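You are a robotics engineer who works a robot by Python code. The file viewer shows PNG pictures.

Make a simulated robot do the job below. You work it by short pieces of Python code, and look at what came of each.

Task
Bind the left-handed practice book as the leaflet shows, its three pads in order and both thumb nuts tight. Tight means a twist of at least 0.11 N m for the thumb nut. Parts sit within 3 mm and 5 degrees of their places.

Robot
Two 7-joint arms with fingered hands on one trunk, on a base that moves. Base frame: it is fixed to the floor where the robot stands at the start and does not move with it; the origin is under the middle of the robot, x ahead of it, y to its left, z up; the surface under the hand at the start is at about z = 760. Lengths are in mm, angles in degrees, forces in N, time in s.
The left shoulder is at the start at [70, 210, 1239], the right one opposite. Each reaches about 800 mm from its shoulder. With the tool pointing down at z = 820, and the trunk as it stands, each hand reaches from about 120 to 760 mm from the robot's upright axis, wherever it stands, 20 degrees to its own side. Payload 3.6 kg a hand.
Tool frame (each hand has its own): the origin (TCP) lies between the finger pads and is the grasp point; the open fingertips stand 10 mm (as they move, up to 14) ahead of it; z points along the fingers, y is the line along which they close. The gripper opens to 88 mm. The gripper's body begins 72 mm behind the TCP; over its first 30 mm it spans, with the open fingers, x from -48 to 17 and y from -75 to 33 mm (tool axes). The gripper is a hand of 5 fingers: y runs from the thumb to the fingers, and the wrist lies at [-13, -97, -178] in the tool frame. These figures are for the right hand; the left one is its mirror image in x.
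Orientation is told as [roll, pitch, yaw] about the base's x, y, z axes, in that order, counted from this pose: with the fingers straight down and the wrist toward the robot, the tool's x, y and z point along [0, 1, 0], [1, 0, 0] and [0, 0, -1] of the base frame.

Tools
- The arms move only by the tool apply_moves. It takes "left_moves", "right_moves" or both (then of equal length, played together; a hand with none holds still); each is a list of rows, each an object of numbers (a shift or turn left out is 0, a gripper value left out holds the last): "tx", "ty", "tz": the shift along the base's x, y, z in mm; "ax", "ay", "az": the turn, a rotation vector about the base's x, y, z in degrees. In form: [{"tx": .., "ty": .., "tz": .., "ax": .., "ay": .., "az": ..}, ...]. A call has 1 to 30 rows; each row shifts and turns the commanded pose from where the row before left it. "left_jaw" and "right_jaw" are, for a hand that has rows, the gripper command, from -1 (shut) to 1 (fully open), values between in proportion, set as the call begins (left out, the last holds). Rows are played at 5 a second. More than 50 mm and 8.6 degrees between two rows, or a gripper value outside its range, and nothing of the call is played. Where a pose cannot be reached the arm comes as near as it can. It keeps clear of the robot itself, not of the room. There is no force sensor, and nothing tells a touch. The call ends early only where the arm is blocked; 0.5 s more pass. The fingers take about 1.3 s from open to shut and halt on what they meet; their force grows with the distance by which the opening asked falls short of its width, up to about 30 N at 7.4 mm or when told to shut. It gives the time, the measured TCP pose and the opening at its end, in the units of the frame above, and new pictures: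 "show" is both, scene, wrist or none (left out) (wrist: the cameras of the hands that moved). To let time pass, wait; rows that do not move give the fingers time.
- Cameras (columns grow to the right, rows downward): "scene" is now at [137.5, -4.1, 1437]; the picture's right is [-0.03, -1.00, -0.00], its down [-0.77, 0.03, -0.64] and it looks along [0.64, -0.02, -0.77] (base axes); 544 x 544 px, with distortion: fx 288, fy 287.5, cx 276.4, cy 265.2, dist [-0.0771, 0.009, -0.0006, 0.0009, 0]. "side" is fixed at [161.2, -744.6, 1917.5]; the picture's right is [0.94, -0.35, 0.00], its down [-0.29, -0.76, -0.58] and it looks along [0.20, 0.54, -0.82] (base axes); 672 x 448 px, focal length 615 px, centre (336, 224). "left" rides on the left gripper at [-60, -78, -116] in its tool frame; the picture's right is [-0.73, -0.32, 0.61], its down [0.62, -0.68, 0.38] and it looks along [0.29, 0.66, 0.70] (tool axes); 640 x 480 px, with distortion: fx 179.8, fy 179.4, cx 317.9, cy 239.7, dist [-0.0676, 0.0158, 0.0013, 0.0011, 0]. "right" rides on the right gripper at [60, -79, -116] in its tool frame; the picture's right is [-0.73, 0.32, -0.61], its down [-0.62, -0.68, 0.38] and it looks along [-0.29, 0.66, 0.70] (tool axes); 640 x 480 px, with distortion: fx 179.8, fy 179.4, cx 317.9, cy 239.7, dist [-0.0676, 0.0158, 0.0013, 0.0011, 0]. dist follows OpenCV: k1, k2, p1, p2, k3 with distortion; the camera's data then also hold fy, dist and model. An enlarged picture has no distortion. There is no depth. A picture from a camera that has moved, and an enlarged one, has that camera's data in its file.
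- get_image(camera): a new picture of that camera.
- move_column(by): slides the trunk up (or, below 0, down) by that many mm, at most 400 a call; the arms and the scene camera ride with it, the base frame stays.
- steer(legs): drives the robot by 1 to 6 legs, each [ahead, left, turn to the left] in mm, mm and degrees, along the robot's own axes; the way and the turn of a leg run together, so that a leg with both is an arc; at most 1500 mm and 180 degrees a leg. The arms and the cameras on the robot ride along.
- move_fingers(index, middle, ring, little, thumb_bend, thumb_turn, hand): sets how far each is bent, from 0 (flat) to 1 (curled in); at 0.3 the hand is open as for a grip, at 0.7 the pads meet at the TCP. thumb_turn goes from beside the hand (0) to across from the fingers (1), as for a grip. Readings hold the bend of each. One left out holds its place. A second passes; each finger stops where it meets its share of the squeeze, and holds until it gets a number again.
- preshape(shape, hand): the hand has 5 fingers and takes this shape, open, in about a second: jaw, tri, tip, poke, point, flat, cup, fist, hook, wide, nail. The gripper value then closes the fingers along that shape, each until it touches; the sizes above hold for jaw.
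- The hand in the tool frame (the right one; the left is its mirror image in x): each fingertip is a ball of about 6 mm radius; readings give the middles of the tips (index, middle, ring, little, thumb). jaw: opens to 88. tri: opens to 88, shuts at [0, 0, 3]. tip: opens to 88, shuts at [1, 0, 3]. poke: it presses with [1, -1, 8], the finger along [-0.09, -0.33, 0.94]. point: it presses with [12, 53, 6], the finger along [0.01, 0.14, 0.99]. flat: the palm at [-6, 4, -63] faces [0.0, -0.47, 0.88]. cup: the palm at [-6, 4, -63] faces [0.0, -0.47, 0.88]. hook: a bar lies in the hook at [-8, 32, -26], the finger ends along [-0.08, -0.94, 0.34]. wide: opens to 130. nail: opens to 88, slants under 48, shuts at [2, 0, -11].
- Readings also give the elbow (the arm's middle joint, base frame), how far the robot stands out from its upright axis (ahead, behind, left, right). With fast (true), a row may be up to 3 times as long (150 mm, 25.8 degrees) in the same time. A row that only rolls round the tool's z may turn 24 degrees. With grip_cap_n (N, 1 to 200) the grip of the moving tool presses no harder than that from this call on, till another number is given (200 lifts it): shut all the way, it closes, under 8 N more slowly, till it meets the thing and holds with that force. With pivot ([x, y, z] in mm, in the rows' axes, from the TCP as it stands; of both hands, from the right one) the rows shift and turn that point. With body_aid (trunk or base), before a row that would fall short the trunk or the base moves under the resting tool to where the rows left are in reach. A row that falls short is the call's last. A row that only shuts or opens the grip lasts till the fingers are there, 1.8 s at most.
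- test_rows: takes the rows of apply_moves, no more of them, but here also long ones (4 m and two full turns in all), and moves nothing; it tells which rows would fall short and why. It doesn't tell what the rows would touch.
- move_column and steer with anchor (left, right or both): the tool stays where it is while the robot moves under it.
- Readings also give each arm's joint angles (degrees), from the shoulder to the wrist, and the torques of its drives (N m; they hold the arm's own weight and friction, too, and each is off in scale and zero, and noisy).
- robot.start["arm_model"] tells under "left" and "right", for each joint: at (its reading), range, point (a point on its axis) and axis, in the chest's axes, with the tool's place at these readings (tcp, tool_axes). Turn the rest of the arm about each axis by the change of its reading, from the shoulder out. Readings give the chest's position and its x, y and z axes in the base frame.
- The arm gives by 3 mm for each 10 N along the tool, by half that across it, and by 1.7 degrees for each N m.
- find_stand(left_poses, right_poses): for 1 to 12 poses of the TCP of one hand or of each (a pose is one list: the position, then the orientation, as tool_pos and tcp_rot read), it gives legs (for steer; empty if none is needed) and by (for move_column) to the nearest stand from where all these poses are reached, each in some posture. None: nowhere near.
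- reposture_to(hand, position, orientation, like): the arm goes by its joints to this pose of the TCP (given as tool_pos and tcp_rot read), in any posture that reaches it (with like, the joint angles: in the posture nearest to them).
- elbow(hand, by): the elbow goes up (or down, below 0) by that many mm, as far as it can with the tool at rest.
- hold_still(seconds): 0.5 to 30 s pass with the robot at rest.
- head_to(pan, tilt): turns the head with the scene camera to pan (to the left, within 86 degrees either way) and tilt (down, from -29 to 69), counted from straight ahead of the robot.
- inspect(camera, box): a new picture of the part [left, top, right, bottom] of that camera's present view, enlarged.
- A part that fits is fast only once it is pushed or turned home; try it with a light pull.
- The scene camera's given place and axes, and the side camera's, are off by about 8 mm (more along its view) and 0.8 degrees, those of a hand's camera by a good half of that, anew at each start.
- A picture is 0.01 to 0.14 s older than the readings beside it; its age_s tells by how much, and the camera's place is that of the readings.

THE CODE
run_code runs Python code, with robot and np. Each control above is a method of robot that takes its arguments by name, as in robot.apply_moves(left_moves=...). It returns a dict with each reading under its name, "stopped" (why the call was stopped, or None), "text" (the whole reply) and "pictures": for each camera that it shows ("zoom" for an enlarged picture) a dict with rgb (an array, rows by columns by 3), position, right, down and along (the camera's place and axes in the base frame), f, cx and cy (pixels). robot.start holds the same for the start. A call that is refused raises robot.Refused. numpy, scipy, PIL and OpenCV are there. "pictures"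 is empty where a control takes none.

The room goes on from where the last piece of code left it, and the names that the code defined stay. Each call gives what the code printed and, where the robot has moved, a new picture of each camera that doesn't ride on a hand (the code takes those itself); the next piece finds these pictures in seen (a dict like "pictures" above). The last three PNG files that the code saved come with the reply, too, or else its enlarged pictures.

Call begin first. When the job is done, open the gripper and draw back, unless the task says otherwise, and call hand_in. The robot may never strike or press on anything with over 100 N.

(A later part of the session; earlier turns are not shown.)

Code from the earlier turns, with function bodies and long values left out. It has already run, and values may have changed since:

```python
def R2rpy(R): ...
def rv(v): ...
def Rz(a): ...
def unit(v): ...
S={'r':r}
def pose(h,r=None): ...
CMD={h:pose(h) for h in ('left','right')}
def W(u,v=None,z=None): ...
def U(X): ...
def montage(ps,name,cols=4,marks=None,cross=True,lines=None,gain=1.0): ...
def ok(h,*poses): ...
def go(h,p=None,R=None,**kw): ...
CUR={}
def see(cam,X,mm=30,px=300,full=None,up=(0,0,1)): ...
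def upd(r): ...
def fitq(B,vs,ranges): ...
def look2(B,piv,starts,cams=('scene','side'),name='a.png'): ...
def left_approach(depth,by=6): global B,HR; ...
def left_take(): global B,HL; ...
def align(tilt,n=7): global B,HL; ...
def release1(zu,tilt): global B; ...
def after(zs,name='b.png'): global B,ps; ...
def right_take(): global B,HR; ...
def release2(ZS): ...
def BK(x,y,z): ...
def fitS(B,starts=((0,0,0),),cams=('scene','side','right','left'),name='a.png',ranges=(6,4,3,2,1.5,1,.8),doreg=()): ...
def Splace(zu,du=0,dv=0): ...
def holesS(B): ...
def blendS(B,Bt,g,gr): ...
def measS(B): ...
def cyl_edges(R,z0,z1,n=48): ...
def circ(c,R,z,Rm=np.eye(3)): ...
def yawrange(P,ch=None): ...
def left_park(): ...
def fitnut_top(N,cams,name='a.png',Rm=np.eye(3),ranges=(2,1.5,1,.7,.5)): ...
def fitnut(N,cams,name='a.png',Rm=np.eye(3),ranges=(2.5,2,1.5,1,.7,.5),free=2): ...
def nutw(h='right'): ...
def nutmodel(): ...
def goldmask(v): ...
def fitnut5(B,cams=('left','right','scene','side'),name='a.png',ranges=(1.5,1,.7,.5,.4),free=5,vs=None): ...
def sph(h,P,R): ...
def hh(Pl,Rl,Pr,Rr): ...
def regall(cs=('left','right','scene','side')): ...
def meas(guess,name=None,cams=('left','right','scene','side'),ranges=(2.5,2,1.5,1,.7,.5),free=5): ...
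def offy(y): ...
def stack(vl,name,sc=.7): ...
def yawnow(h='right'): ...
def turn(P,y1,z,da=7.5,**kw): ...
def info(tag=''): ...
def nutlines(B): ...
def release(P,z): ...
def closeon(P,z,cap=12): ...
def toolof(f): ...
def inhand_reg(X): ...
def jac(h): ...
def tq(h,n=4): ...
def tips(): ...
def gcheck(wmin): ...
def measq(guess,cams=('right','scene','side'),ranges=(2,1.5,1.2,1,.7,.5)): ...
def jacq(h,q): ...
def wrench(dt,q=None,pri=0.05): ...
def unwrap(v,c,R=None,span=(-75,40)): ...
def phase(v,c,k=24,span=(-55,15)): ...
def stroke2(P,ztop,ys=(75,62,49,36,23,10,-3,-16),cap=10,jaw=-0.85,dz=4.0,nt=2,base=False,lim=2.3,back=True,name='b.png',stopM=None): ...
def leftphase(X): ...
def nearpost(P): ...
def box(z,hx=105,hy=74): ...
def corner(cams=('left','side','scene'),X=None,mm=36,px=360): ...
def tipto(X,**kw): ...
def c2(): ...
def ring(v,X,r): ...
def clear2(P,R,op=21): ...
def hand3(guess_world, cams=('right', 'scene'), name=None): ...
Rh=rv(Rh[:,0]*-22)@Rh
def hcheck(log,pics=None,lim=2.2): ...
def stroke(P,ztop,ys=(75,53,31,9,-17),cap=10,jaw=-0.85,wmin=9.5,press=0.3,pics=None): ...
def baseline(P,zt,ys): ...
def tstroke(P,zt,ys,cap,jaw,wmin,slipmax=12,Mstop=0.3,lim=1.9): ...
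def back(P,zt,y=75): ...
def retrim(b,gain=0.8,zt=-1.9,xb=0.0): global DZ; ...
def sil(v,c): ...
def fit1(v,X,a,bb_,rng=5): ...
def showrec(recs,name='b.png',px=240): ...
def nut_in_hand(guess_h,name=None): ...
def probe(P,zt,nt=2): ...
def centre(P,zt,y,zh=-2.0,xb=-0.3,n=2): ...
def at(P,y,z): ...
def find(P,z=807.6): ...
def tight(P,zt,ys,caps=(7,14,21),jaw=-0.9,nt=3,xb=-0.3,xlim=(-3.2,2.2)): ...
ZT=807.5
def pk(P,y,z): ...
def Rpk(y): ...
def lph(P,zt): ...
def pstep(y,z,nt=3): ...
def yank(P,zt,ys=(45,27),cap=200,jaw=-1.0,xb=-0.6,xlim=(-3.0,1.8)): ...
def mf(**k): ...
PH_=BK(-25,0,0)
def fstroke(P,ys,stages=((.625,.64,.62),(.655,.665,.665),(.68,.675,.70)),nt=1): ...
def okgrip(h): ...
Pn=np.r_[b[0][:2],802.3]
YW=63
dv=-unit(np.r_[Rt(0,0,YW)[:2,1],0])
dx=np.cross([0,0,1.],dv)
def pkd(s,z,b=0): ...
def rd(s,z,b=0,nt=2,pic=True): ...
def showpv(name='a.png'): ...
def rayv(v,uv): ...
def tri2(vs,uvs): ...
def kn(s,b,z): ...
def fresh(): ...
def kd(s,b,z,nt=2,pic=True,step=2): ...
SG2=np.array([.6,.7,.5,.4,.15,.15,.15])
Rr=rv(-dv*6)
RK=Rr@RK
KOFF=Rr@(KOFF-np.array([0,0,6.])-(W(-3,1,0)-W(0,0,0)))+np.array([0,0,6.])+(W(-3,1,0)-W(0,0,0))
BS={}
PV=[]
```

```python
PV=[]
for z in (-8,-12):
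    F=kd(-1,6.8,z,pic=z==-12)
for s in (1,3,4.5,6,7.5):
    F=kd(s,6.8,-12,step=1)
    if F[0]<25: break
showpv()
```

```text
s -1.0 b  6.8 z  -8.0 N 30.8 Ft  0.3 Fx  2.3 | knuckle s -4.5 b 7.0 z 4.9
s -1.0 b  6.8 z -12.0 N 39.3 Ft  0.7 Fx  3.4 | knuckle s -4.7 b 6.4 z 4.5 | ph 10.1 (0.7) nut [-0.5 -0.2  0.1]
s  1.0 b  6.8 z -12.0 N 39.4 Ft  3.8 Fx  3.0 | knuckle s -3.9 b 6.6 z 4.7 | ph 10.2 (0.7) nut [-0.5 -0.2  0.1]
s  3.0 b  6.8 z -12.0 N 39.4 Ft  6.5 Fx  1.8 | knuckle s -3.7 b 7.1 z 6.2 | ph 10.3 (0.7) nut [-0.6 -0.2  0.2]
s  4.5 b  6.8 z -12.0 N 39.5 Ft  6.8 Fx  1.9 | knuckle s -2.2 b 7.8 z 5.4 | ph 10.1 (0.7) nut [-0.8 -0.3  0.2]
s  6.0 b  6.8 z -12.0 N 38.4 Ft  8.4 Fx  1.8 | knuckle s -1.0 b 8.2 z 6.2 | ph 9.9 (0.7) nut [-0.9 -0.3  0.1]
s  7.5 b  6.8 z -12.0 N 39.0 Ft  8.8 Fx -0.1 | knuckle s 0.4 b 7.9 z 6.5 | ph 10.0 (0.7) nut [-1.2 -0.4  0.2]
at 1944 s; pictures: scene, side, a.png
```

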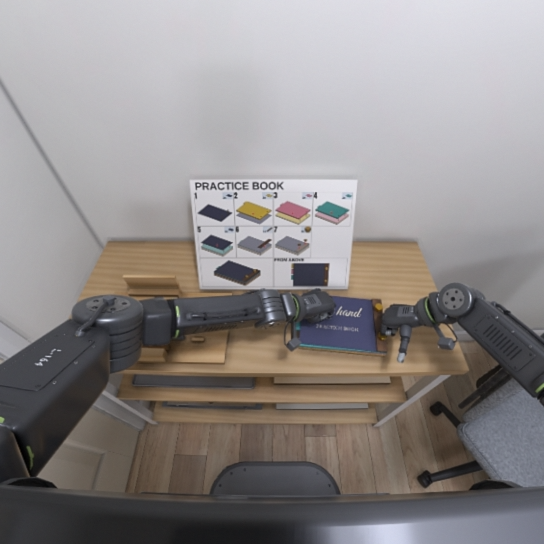

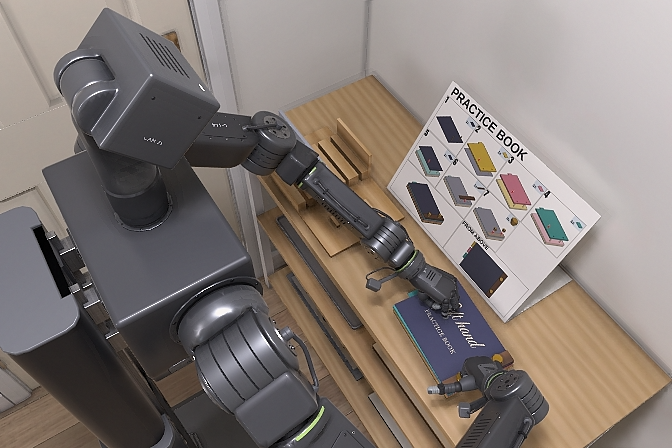

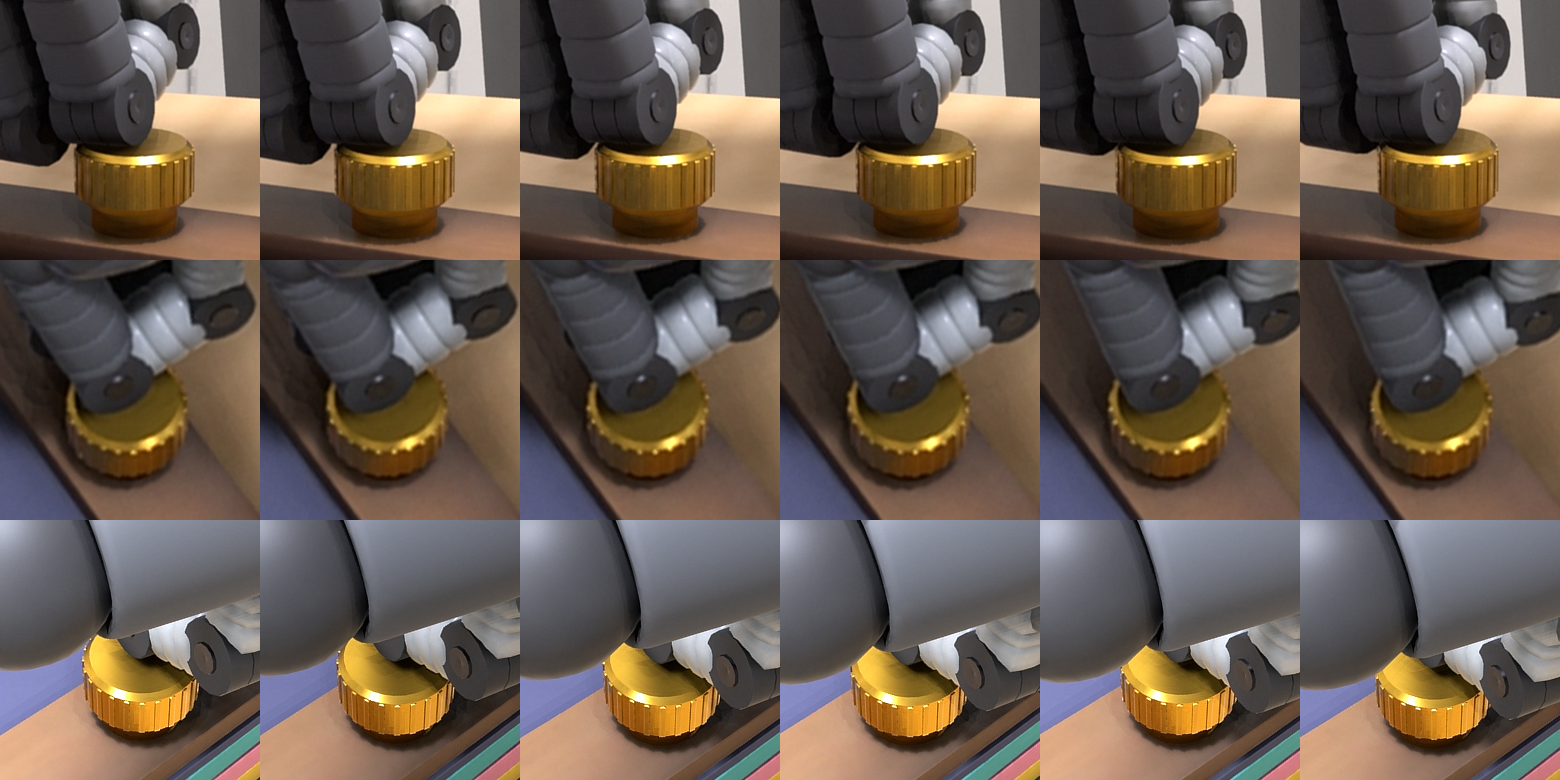

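```python
PV=[]
for s in (9.5,11.5,13.5,15.5,17.5):
    F=kd(s,6.8,-12,step=1)
    if F[0]<25 or F[1]>19: break
showpv()
```

```text
s  9.5 b  6.8 z -12.0 N 38.6 Ft 11.2 Fx  0.1 | knuckle s 1.3 b 7.4 z 6.7 | ph 9.7 (0.7) nut [-1.4 -0.4  0.2]
s 11.5 b  6.8 z -12.0 N 38.4 Ft 13.6 Fx -0.9 | knuckle s 3.5 b 7.5 z 6.6 | ph 10.0 (0.7) nut [-1.9 -0.6  0.3]
s 13.5 b  6.8 z -12.0 N 37.7 Ft 15.1 Fx -1.4 | knuckle s 4.1 b 8.2 z 6.3 | ph 9.7 (0.7) nut [-2.3 -0.7  0.4]
s 15.5 b  6.8 z -12.0 N 40.1 Ft 15.6 Fx -0.2 | knuckle s 4.9 b 9.0 z 5.4 | ph 10.1 (0.7) nut [-2.9 -0.9  0.5]
s 17.5 b  6.8 z -12.0 N 39.6 Ft 17.1 Fx -0.1 | knuckle s 7.5 b 6.6 z 6.1 | ph 14.3 (0.4) nut [-2.1 -0.5 -0.1]
at 1953 s; pictures: scene, side, a.png
```

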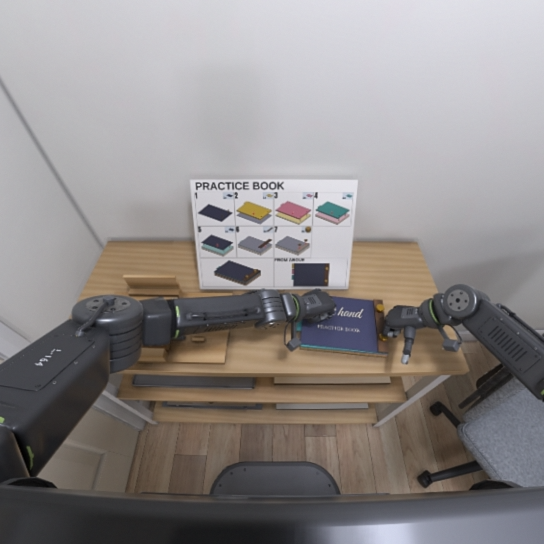

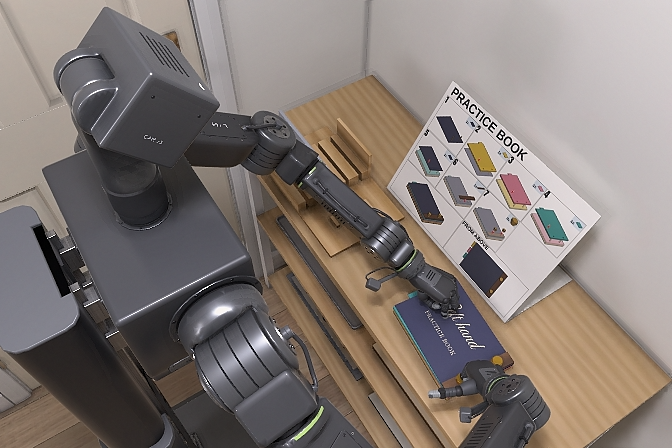

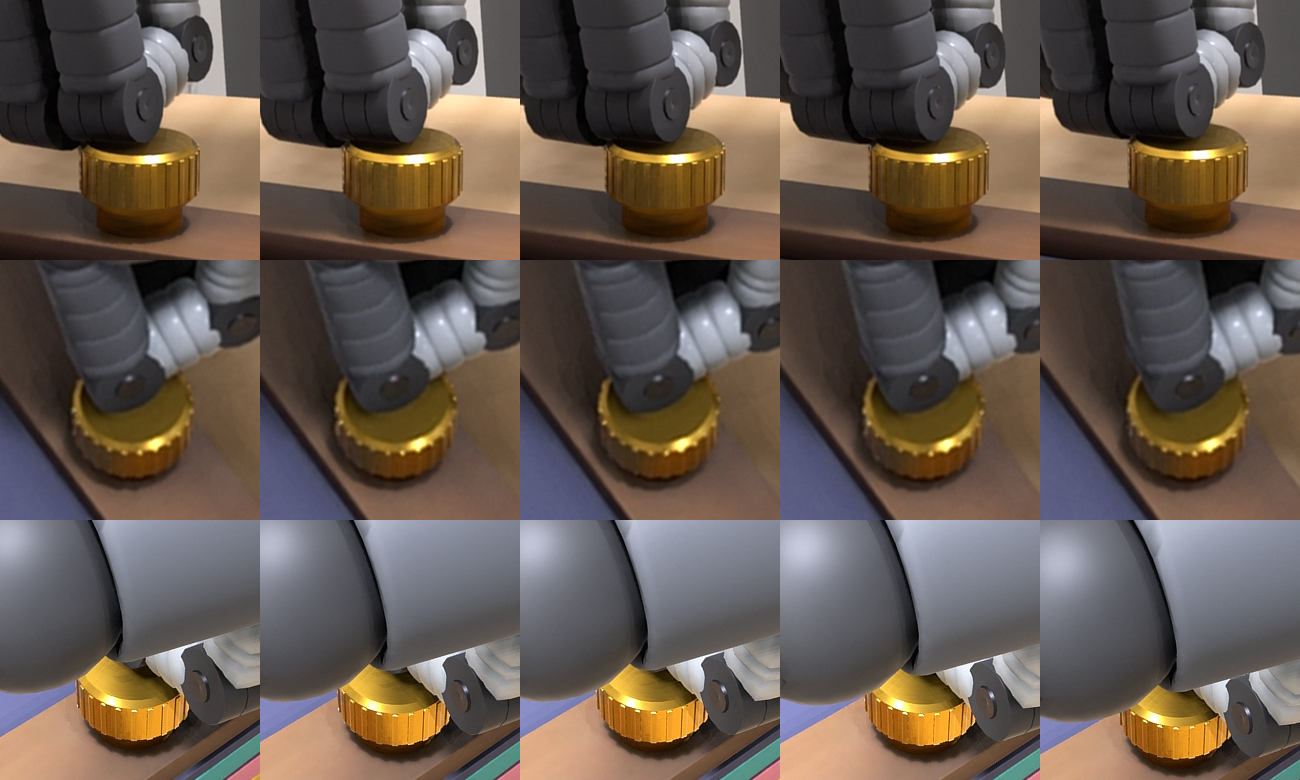

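```python
fresh(); regall(('right','scene','side'))
X=np.r_[Pn[:2],ZT]+dv*4
v=see('left',X-[0,0,6],40,480); q,bl=fit1(v,X,v['right'],v['down'],rng=4); print(q,U(bl[0]-np.r_[Pn[:2],ZT]),phase(v,bl[0],span=(-45,45)))
vs2=[see(c,X-[0,0,6],44,480) for c in ('scene','right','side')]
montage([v]+vs2,'a.png',lines=nutlines((np.r_[Pn[:2],ZT],np.eye(3))),gain=1.3)
t=tq('right',2); p,R=pose('left'); print('left tip',U(p+R@np.array(S['r']['left_fingertips'][0])),S['r']['left_fingertips'][0],S['r']['robot x, y, heading'])
```

```text
107.20710000000001 [-2.11 -3.68  0.13] (np.float64(9.059059075771454), np.float64(0.6702877451477556))
left tip [ 497.06 -399.94  790.31] [-1.0, 2.8, 2.7] [56.5, -256.7, 11.7]
at 1954 s; pictures: scene, side, a.png
```

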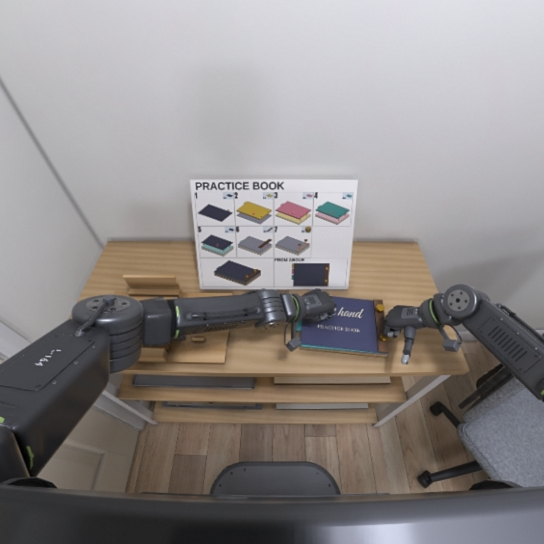

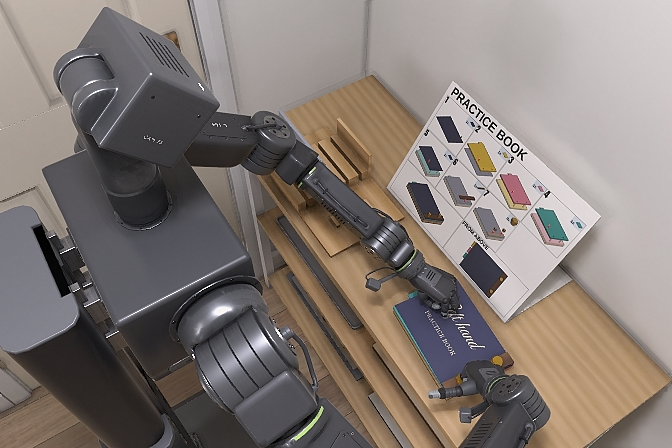

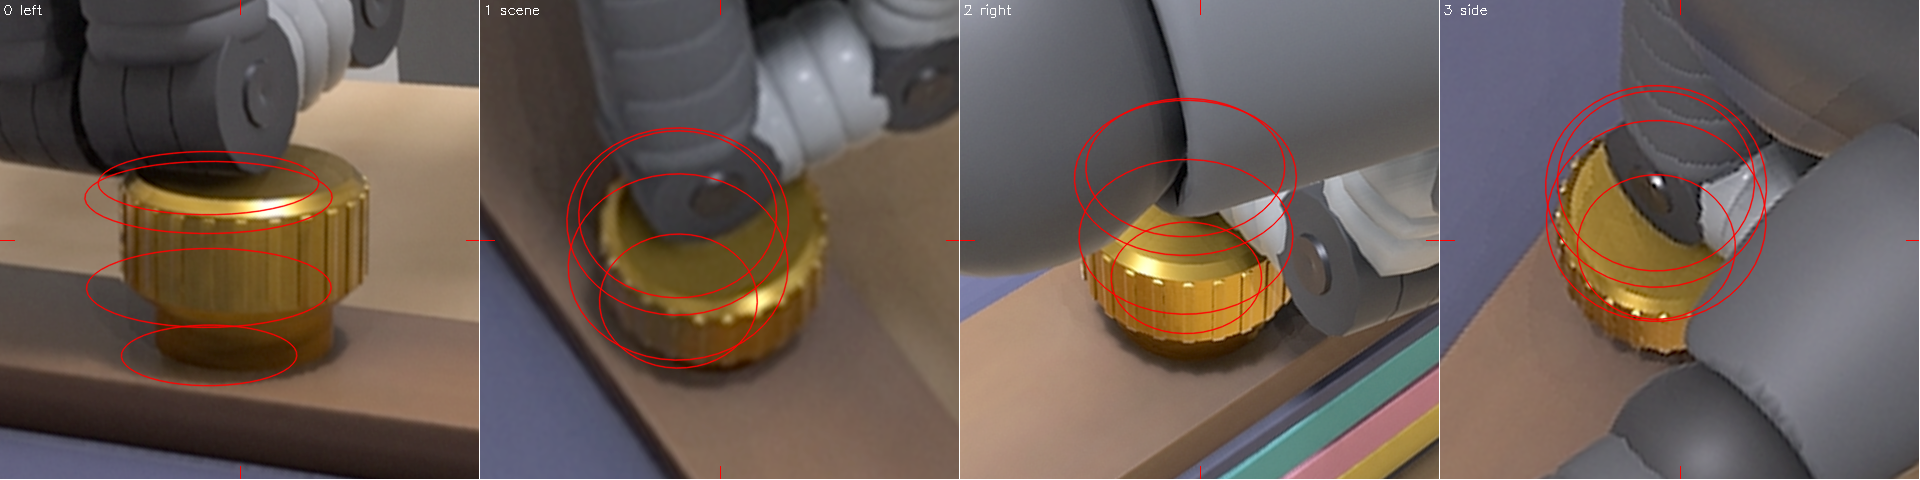

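```python
X0=np.r_[Pn[:2],ZT]+dv*4
outs=[]
for vv,uvb in ((v,(258,96)),(vs2[0],(237,200)),(vs2[2],(217,186))):
    q,bb=fit1(vv,X0,vv['right'],vv['down'],rng=4); o,d=rayv(vv,uvb); outs.append((o-(bb[0]-X0),d)); print(round(q),U(bb[0]-X0).round(1))
def tri3(outs):
    A=np.zeros((3,3)); b=np.zeros(3)
    for o,d in outs: M=np.eye(3)-np.outer(d,d); A+=M; b+=M@o
    X=np.linalg.solve(A,b); return X,[round(float(np.linalg.norm(np.cross(X-o,d))),1) for o,d in outs]
for sel in ((0,1),(0,2),(0,1,2)):
    Xb,e=tri3([outs[i] for i in sel]); k=Xb-RK[:,0]*7-X0; print(sel,e,'s %.1f b %.1f z %.1f'%(k@dv,k@dx,k[2]))
# unload: first the drag, then the press
go('right',*kn(6,6.8,-10),step=1.5,quiet=True); go('right',*kn(4,6.8,14),step=2.5,quiet=True)
upd(robot.hold_still(seconds=0.5)); fresh()
b,vs=find(X0); Pn=np.r_[b[0][:2],802.3]; print(lph(Pn,ZT)[0])
```

```text
107 [-0.3 -0.1  0.1]
108 [-0.3  1.1 -0.6]
107 [-0.1  1.1  0.2]
(0, 1) [0.3, 0.3] s -0.3 b 4.8 z 5.8
(0, 2) [0.1, 0.1] s 0.1 b 5.6 z 5.8
(0, 1, 2) [0.2, 0.5, 0.4] s -0.1 b 5.3 z 5.6
[(112, array([ 435.37, -523.37,  807.6 ])), (119, array([ 435.97, -523.48,  807.6 ]))] [ 435.93 -523.34  807.42] 248
(np.float64(9.405580876515476), np.float64(0.6884383390992164))
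at 1959 s; pictures: scene, side, 7751_zoom.png, 7753_zoom.png, 7755_zoom.png
```

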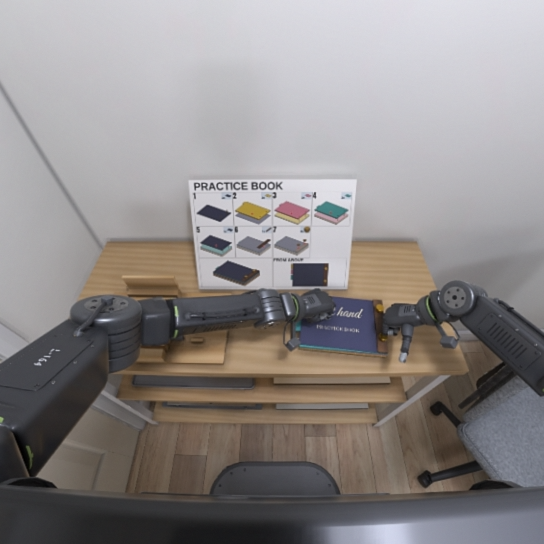

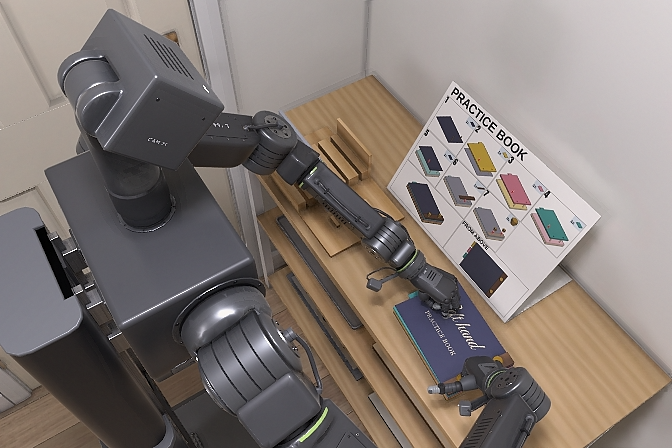

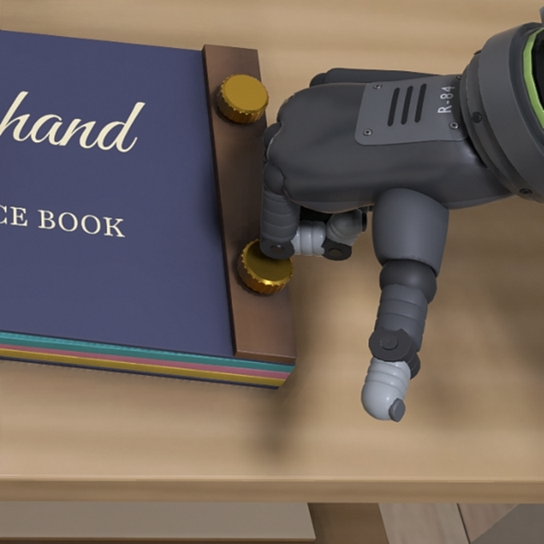

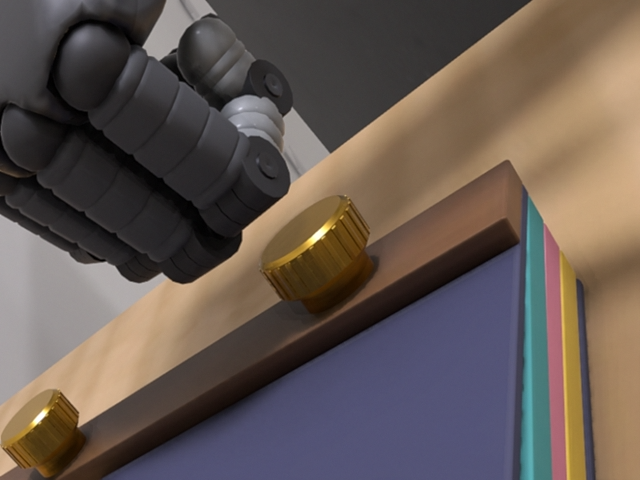

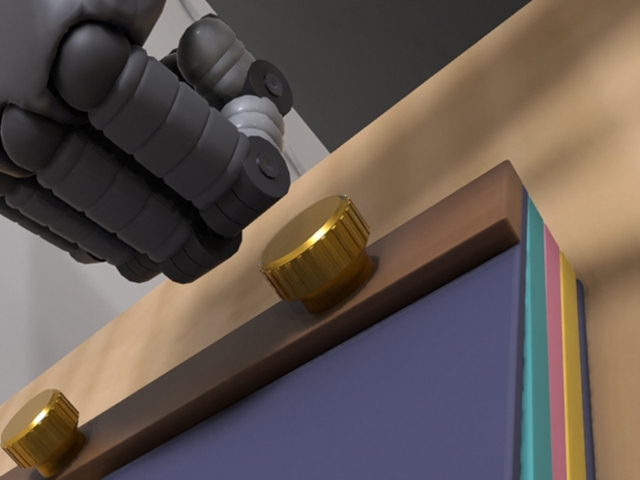

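```python
go('left',PH_+[0,0,783.5],Rh,step=1.5,quiet=True)
NUT=[np.r_[Pn[:2],ZT]]
def kd(s,b,z,nt=2,pic=True,step=1.5):
    go('right',*kn(s,b,z),step=step,quiet=True); t=tq('right',nt); ks=sorted(BS); base=np.array([np.interp(s,ks,[BS[k][j] for k in ks]) for j in range(7)])
    dt=t-base; J=jacq('right',S['r']['right_joint angles']); p,R=pose('right'); rc=(R@np.array([5.4,17,-29.])-[0,0,7])/1000
    Jc=J[:3]+np.cross(J[3:].T,rc).T; F=np.linalg.lstsq(Jc.T/SG2[:,None],dt/SG2,rcond=None)[0]
    s_='s %4.1f b %4.1f z %5.1f N %4.1f Ft %4.1f Fx %4.1f'%(s,b,z,-F[2],F@dv,F@dx)
    if pic:
        fresh(); X=NUT[0]; vl=see('left',X-[0,0,6],40,480); q,bl=fit1(vl,X,vl['right'],vl['down'],rng=4); ph,sg_=phase(vl,bl[0],span=(-45,45))
        vsn=see('scene',X-[0,0,6],44,480); q2,b2=fit1(vsn,X,np.array([1.,0,0]),np.array([0,1.,0]),rng=4)
        if q2>60: NUT[0]=b2[0]
        PV.append([see('left',bl[0]+[0,0,2],44,260),see('scene',b2[0]+[0,0,2],44,260),see('side',b2[0]+[0,0,2],44,260)]); LASTV[:]=[vl,bl,vsn,b2]
        s_+=' | ph %.1f (%.1f) q %d %d nut %s'%(ph,sg_,q,q2,U(b2[0]-np.r_[Pn[:2],ZT])[:2].round(1))
    print(s_); return np.array([-F[2],F@dv,F@dx])
LASTV=[]; PV=[]
go('right',*kn(-5,9.8,12),step=4,quiet=True)
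for z in (8,2,-6,-14):
    F=kd(0,9.8,z,step=2)
showpv()
montage([LASTV[0],LASTV[2]],'b.png',gain=1.5)
```

```text
s  0.0 b  9.8 z   8.0 N -0.2 Ft -0.0 Fx -0.3 | ph 9.4 (0.7) q 110 107 nut [-0.3  0.1]
s  0.0 b  9.8 z   2.0 N  9.1 Ft  0.4 Fx -0.0 | ph 9.3 (0.7) q 111 111 nut [-0.2  0.1]
s  0.0 b  9.8 z  -6.0 N 26.0 Ft  2.0 Fx  2.4 | ph 9.6 (0.7) q 108 107 nut [-0.3  0.1]
s  0.0 b  9.8 z -14.0 N 44.2 Ft  1.9 Fx  5.6 | ph 9.2 (0.7) q 108 103 nut [-0.3  0.3]
at 1971 s; pictures: scene, side, a.png, b.png
```

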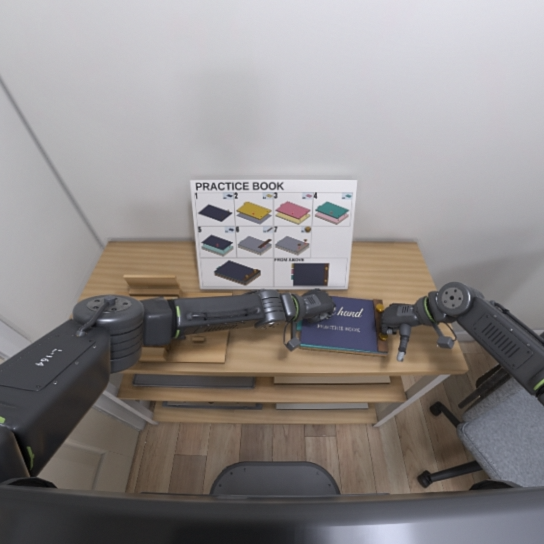

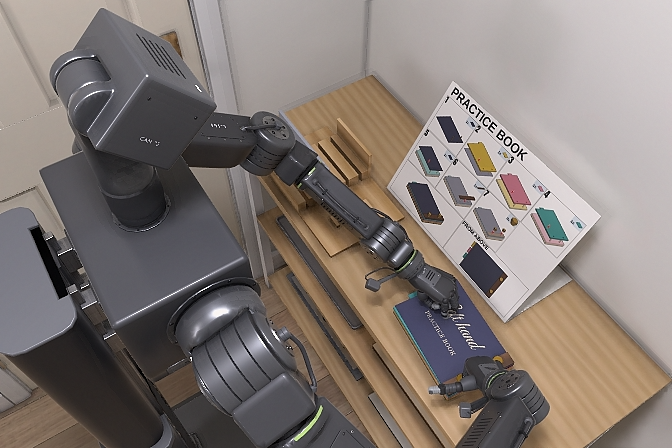

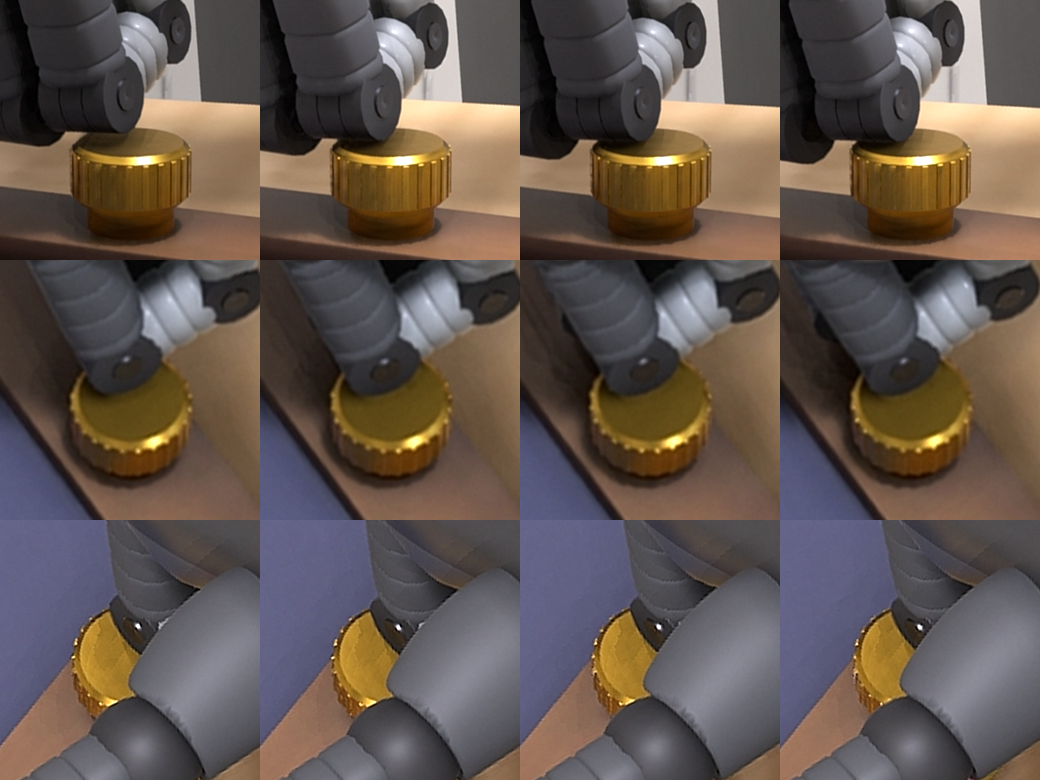

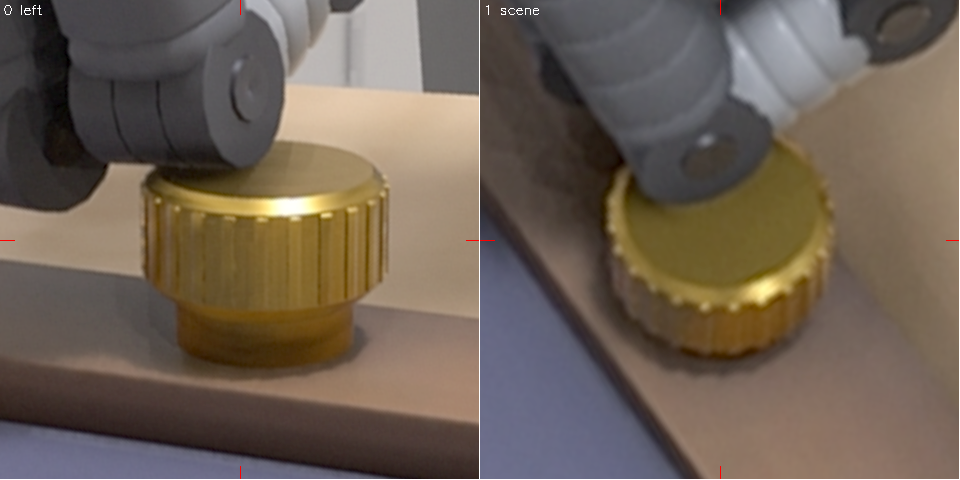

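```python
def lever(uvl,uvs):
    vl,bl,vsn,b2=LASTV; X0=b2[0]; outs=[]
    for vv,bb,uv in ((vl,bl,uvl),(vsn,b2,uvs)):
        o,d=rayv(vv,uv); outs.append((o-(bb[0]-X0),d))
    Xb,e=tri3(outs); k=Xb-RK[:,0]*7-X0; print(e,'s %.1f b %.1f z %.1f'%(k@dv,k@dx,k[2])); return k
k=lever((250,88),(230,158))
PV=[]
for s in (5,9,11,13,15,17):
    F=kd(s,9.6,-14,step=1)
    if F[0]<30 or F[1]>19: break
showpv(); montage([LASTV[0],LASTV[2]],'b.png',gain=1.5)
```

```text
[0.0, 0.0] s -0.5 b 8.0 z 5.9
s  5.0 b  9.6 z -14.0 N 44.0 Ft  7.2 Fx  3.3 | ph 9.5 (0.7) q 108 110 nut [-0.3 -0.3]
s  9.0 b  9.6 z -14.0 N 44.0 Ft 10.6 Fx  3.2 | ph 9.5 (0.7) q 108 108 nut [-0.5 -0.5]
s 11.0 b  9.6 z -14.0 N 43.6 Ft 12.2 Fx  1.1 | ph 9.2 (0.7) q 108 112 nut [-0.5 -0.7]
s 13.0 b  9.6 z -14.0 N 43.6 Ft 14.4 Fx  1.4 | ph 9.2 (0.7) q 108 110 nut [-0.8 -1.1]
s 15.0 b  9.6 z -14.0 N 43.1 Ft 16.2 Fx -0.3 | ph 9.3 (0.7) q 109 113 nut [-1.1 -1.4]
s 17.0 b  9.6 z -14.0 N 43.0 Ft 17.9 Fx  0.3 | ph 8.5 (0.7) q 106 108 nut [-1.4 -1.6]
at 1983 s; pictures: scene, side, a.png, b.png
```

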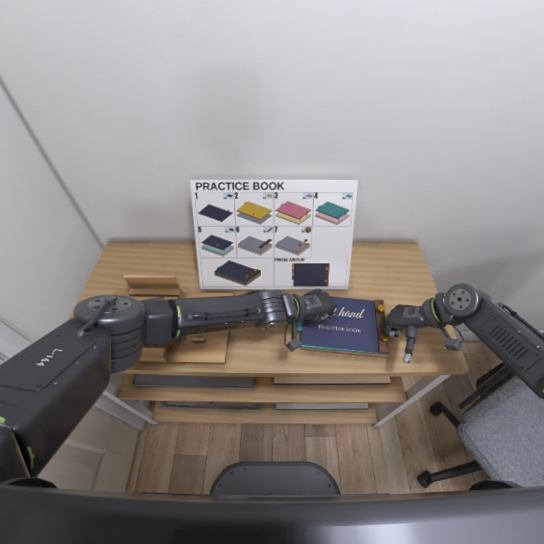

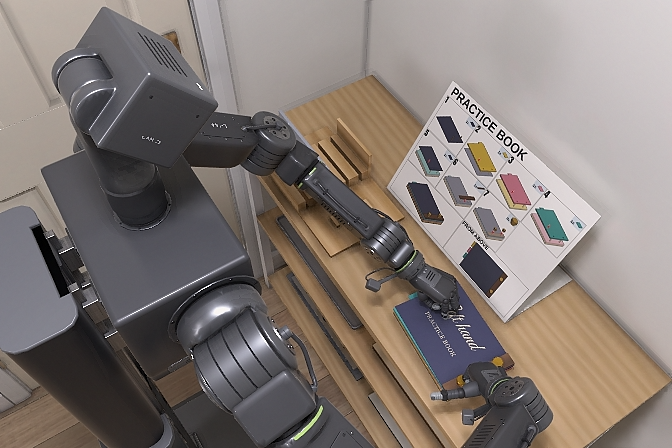

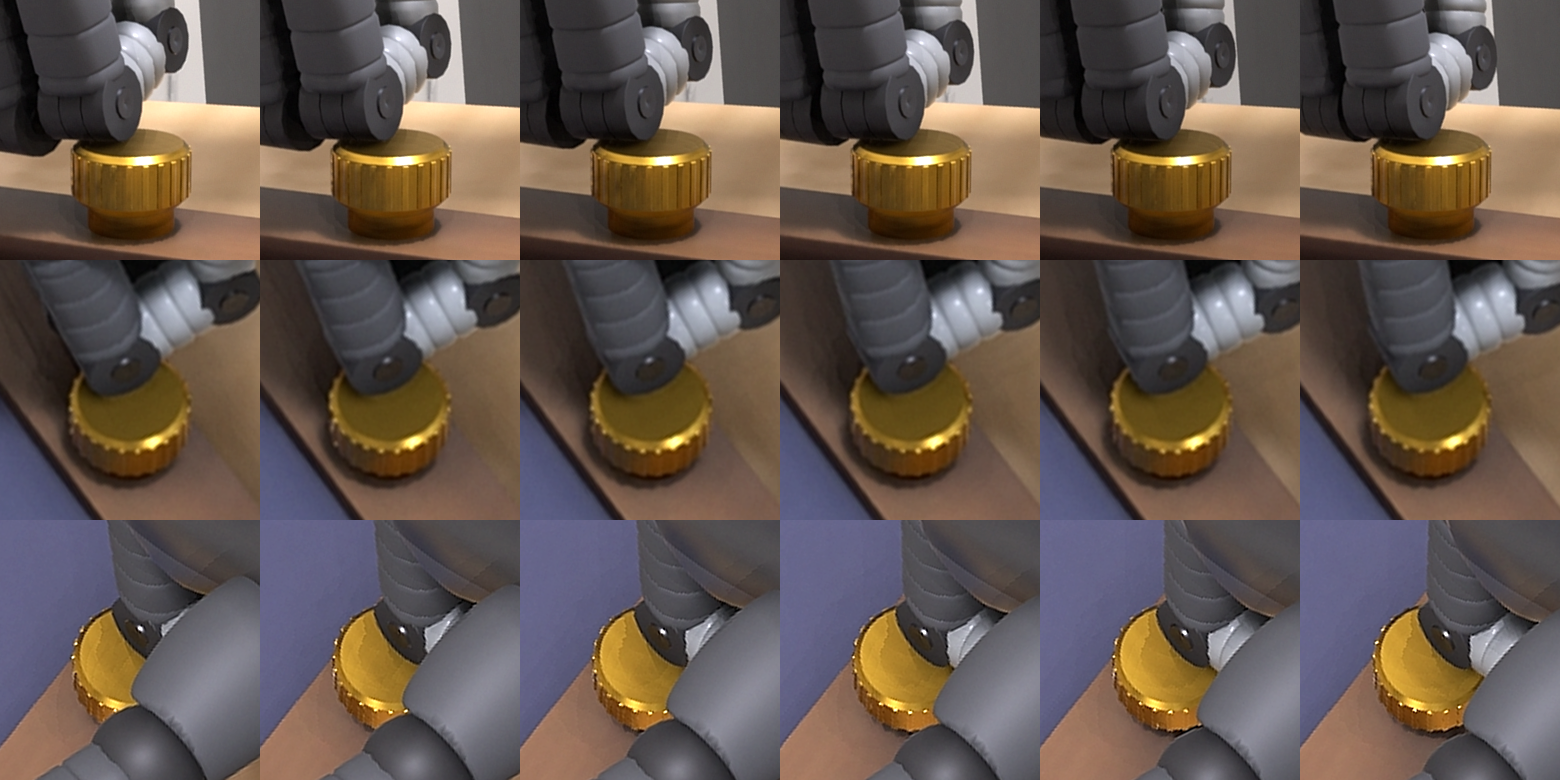

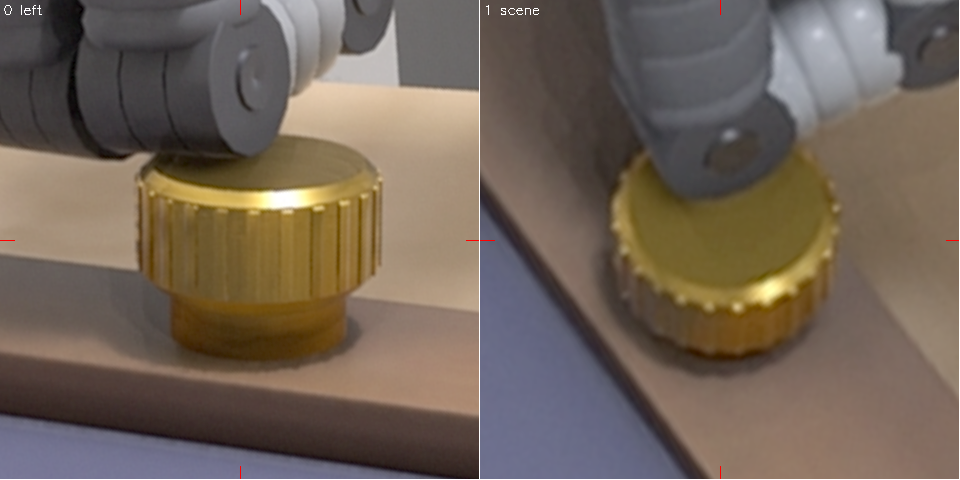

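```python
k=lever((256,78),(252,156))
PV=[]
for s in (18.5,20,21.5,23):
    F=kd(s,9.6,-14.5,step=1)
    if F[0]<30 or F[1]>21: break
showpv(); montage([LASTV[0],LASTV[2]],'b.png',gain=1.5)
```

```text
[0.0, 0.0] s 0.9 b 7.8 z 6.0
s 18.5 b  9.6 z -14.5 N 44.8 Ft 19.0 Fx  0.5 | ph 8.3 (0.7) q 109 111 nut [-1.8 -2.2]
s 20.0 b  9.6 z -14.5 N 44.7 Ft 20.0 Fx  1.0 | ph 7.8 (0.7) q 110 107 nut [-2.1 -2.5]
s 21.5 b  9.6 z -14.5 N 44.7 Ft 20.8 Fx  0.9 | ph 7.1 (0.7) q 108 108 nut [-2.5 -3. ]
s 23.0 b  9.6 z -14.5 N 44.2 Ft 21.3 Fx  1.2 | ph 7.7 (0.7) q 103 117 nut [-2.9 -3.8]
at 1990 s; pictures: scene, side, a.png, b.png
```

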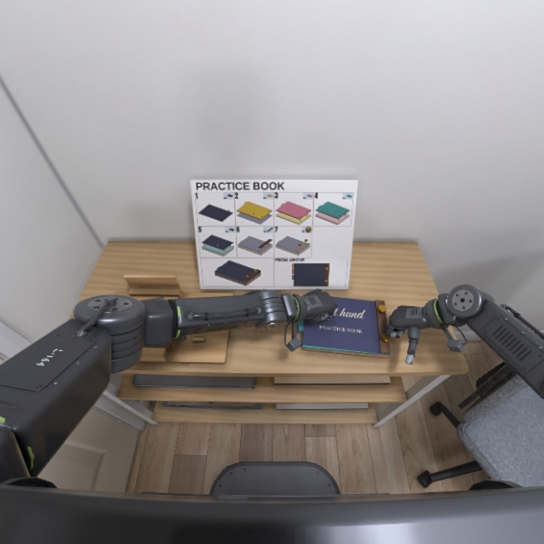

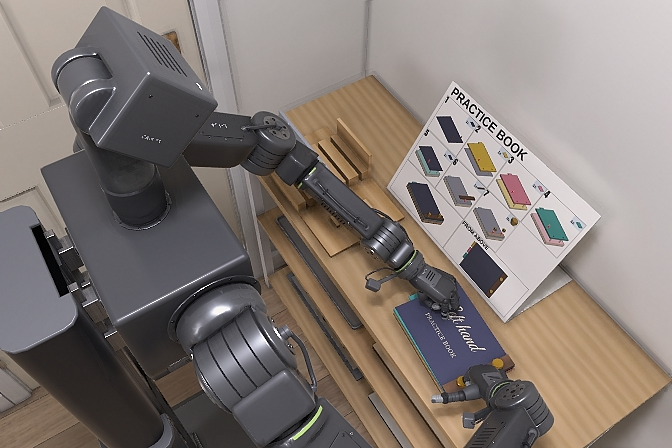

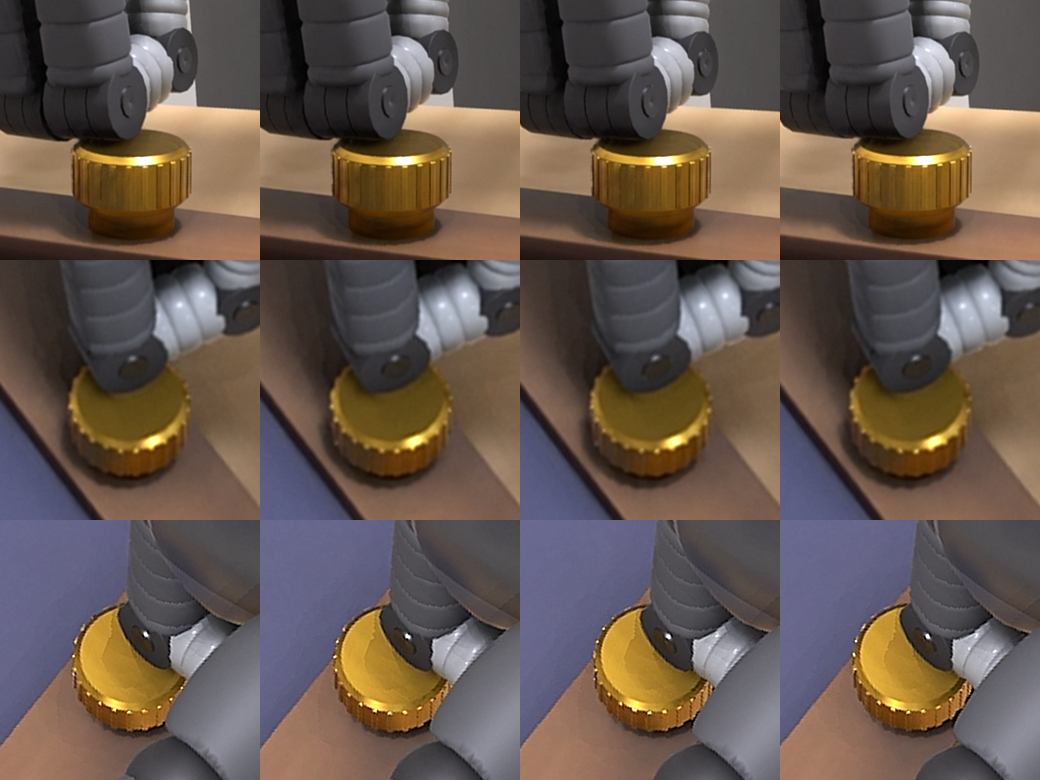

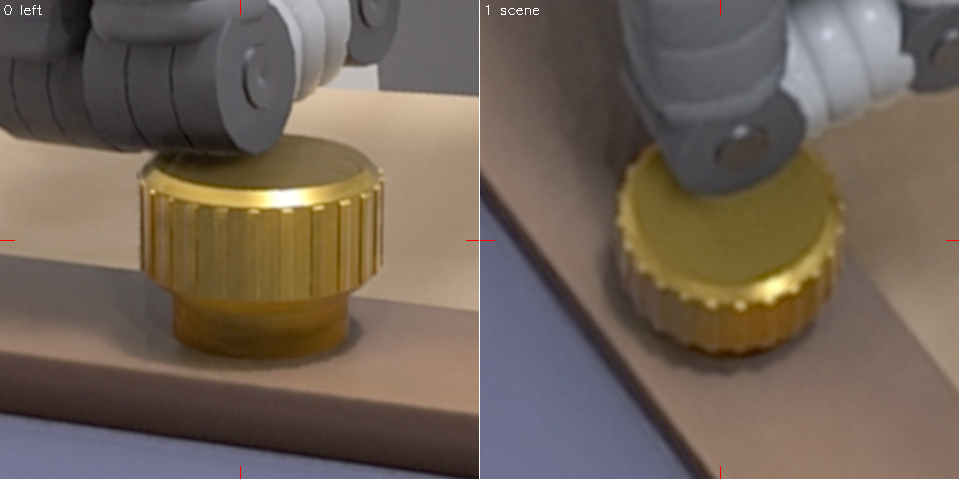

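```python
go('right',*kn(9,9.6,-12),step=1.5,quiet=True); go('right',*kn(5,9.6,14),step=2.5,quiet=True)
upd(robot.hold_still(seconds=0.5)); fresh()
b,vs=find(NUT[0]); Pn=np.r_[b[0][:2],802.3]; print(lph(Pn,ZT)[0])
go('right',*kn(5,9.6,45),step=8,quiet=True)
go('left',PH_+[0,0,800],Rh,step=2.5,quiet=True); go('left',PH_+[0,0,815],Rh,step=5,quiet=True)
upd(robot.hold_still(seconds=0.5)); fresh(); regall(('scene','side'))
Xf=np.r_[Pn[:2],ZT]+W(80*np.cos(np.radians(11)),-80*np.sin(np.radians(11)),0)-W(0,0,0)
montage([see('scene',Xf-[0,0,6],70,480),see('side',Xf-[0,0,6],70,480),see('right',Xf-[0,0,6],70,480),see('left',Xf-[0,0,6],70,480)],'a.png',lines=nutlines((Xf,np.eye(3))),gain=1.3)
print(R2rpy(Rh),U(Xf))
```

```text
[(110, array([ 433.1 , -527.64,  807.6 ])), (118, array([ 433.62, -527.9 ,  807.6 ]))] [ 433.62 -527.75  807.33] 253
(np.float64(7.435611218610234), np.float64(0.6775439858870688))
[  0.  -22.  -53.4] [ 512.15 -543.01  807.5 ]
at 2000 s; pictures: scene, side, a.png
```

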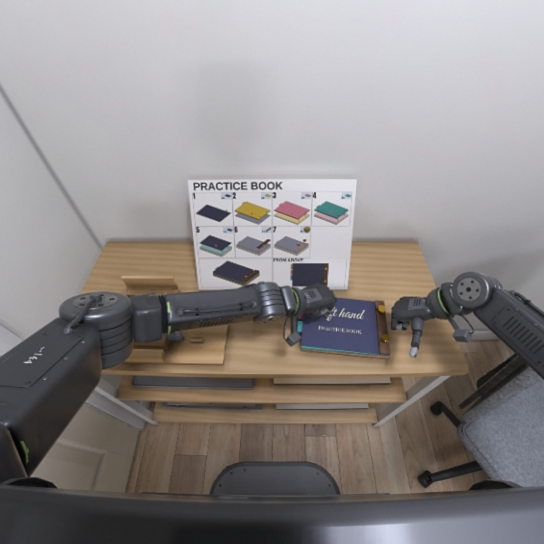

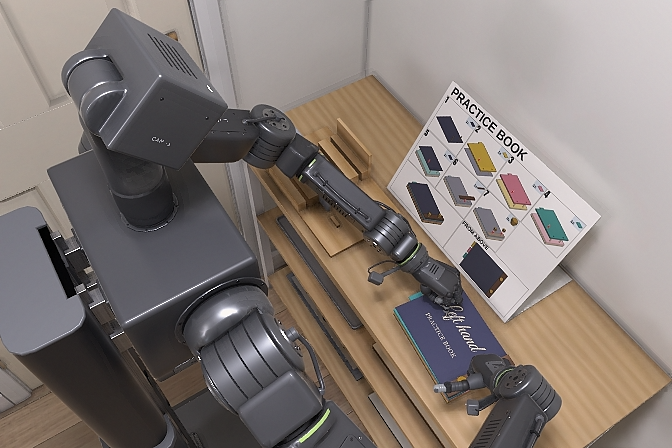

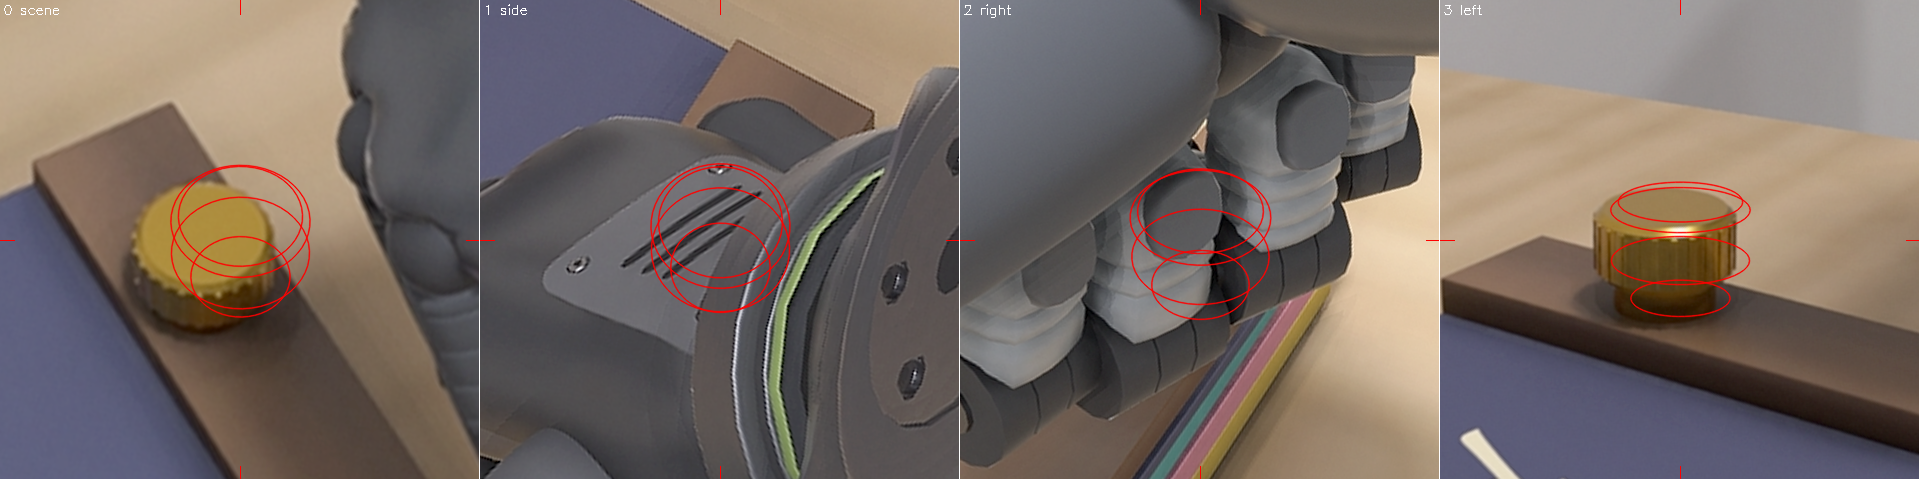

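```python
X=Xf+W(0,6,0)-W(0,0,0)
for it in range(2):
    vsn=see('scene',X-[0,0,6],50,500); q,b2=fit1(vsn,X,np.array([1.,0,0]),np.array([0,1.,0]),rng=5); X=b2[0]
print(round(q),U(X),np.linalg.norm((X-Pn)[:2]))
PnA=Pn.copy(); Pf=np.r_[X[:2]+(W(0.4,-0.2,0)-W(0,0,0))[:2],802.3]
a_=np.degrees(np.arctan2(*(U(Pf-PnA)[[1,0]]))); print('ang',a_)
YW2=72; Rz_=Rz(YW2-YW); dv=Rz_@dv; dx=Rz_@dx; du=U(dv)[:2]
KO0=np.array([0,0,6.])+(W(-3,1,0)-W(0,0,0)); RK=Rz_@RK; KOFF=Rz_@(KOFF-KO0)+KO0
Pn=Pf.copy()   # helper functions work on Pn; PnA keeps the near nut
PH2=np.r_[(Pf-dv*108)[:2],0]; print('left finger',U(PH2),'book y from far nut %.1f'%((PH2-Pf)[:2]@unit((Pf-PnA)[:2])))
for hnd,ps_ in (('left',[(PH2+[0,0,815],Rh),(PH2+[0,0,783],Rh)]),('right',[kn(-10,9,45),kn(0,9,0),kn(24,9,0)])):
    for p_ in ps_: ok(hnd,p_)
```

```text
119 [ 512.71 -536.83  807.5 ] 79.6064832254669
ang -6.665083013818185
left finger [ 546.48 -434.32    0.  ] book y from far nut 21.2
at 2000 s; pictures: scene, side, 8010_zoom.png, 8012_zoom.png
```

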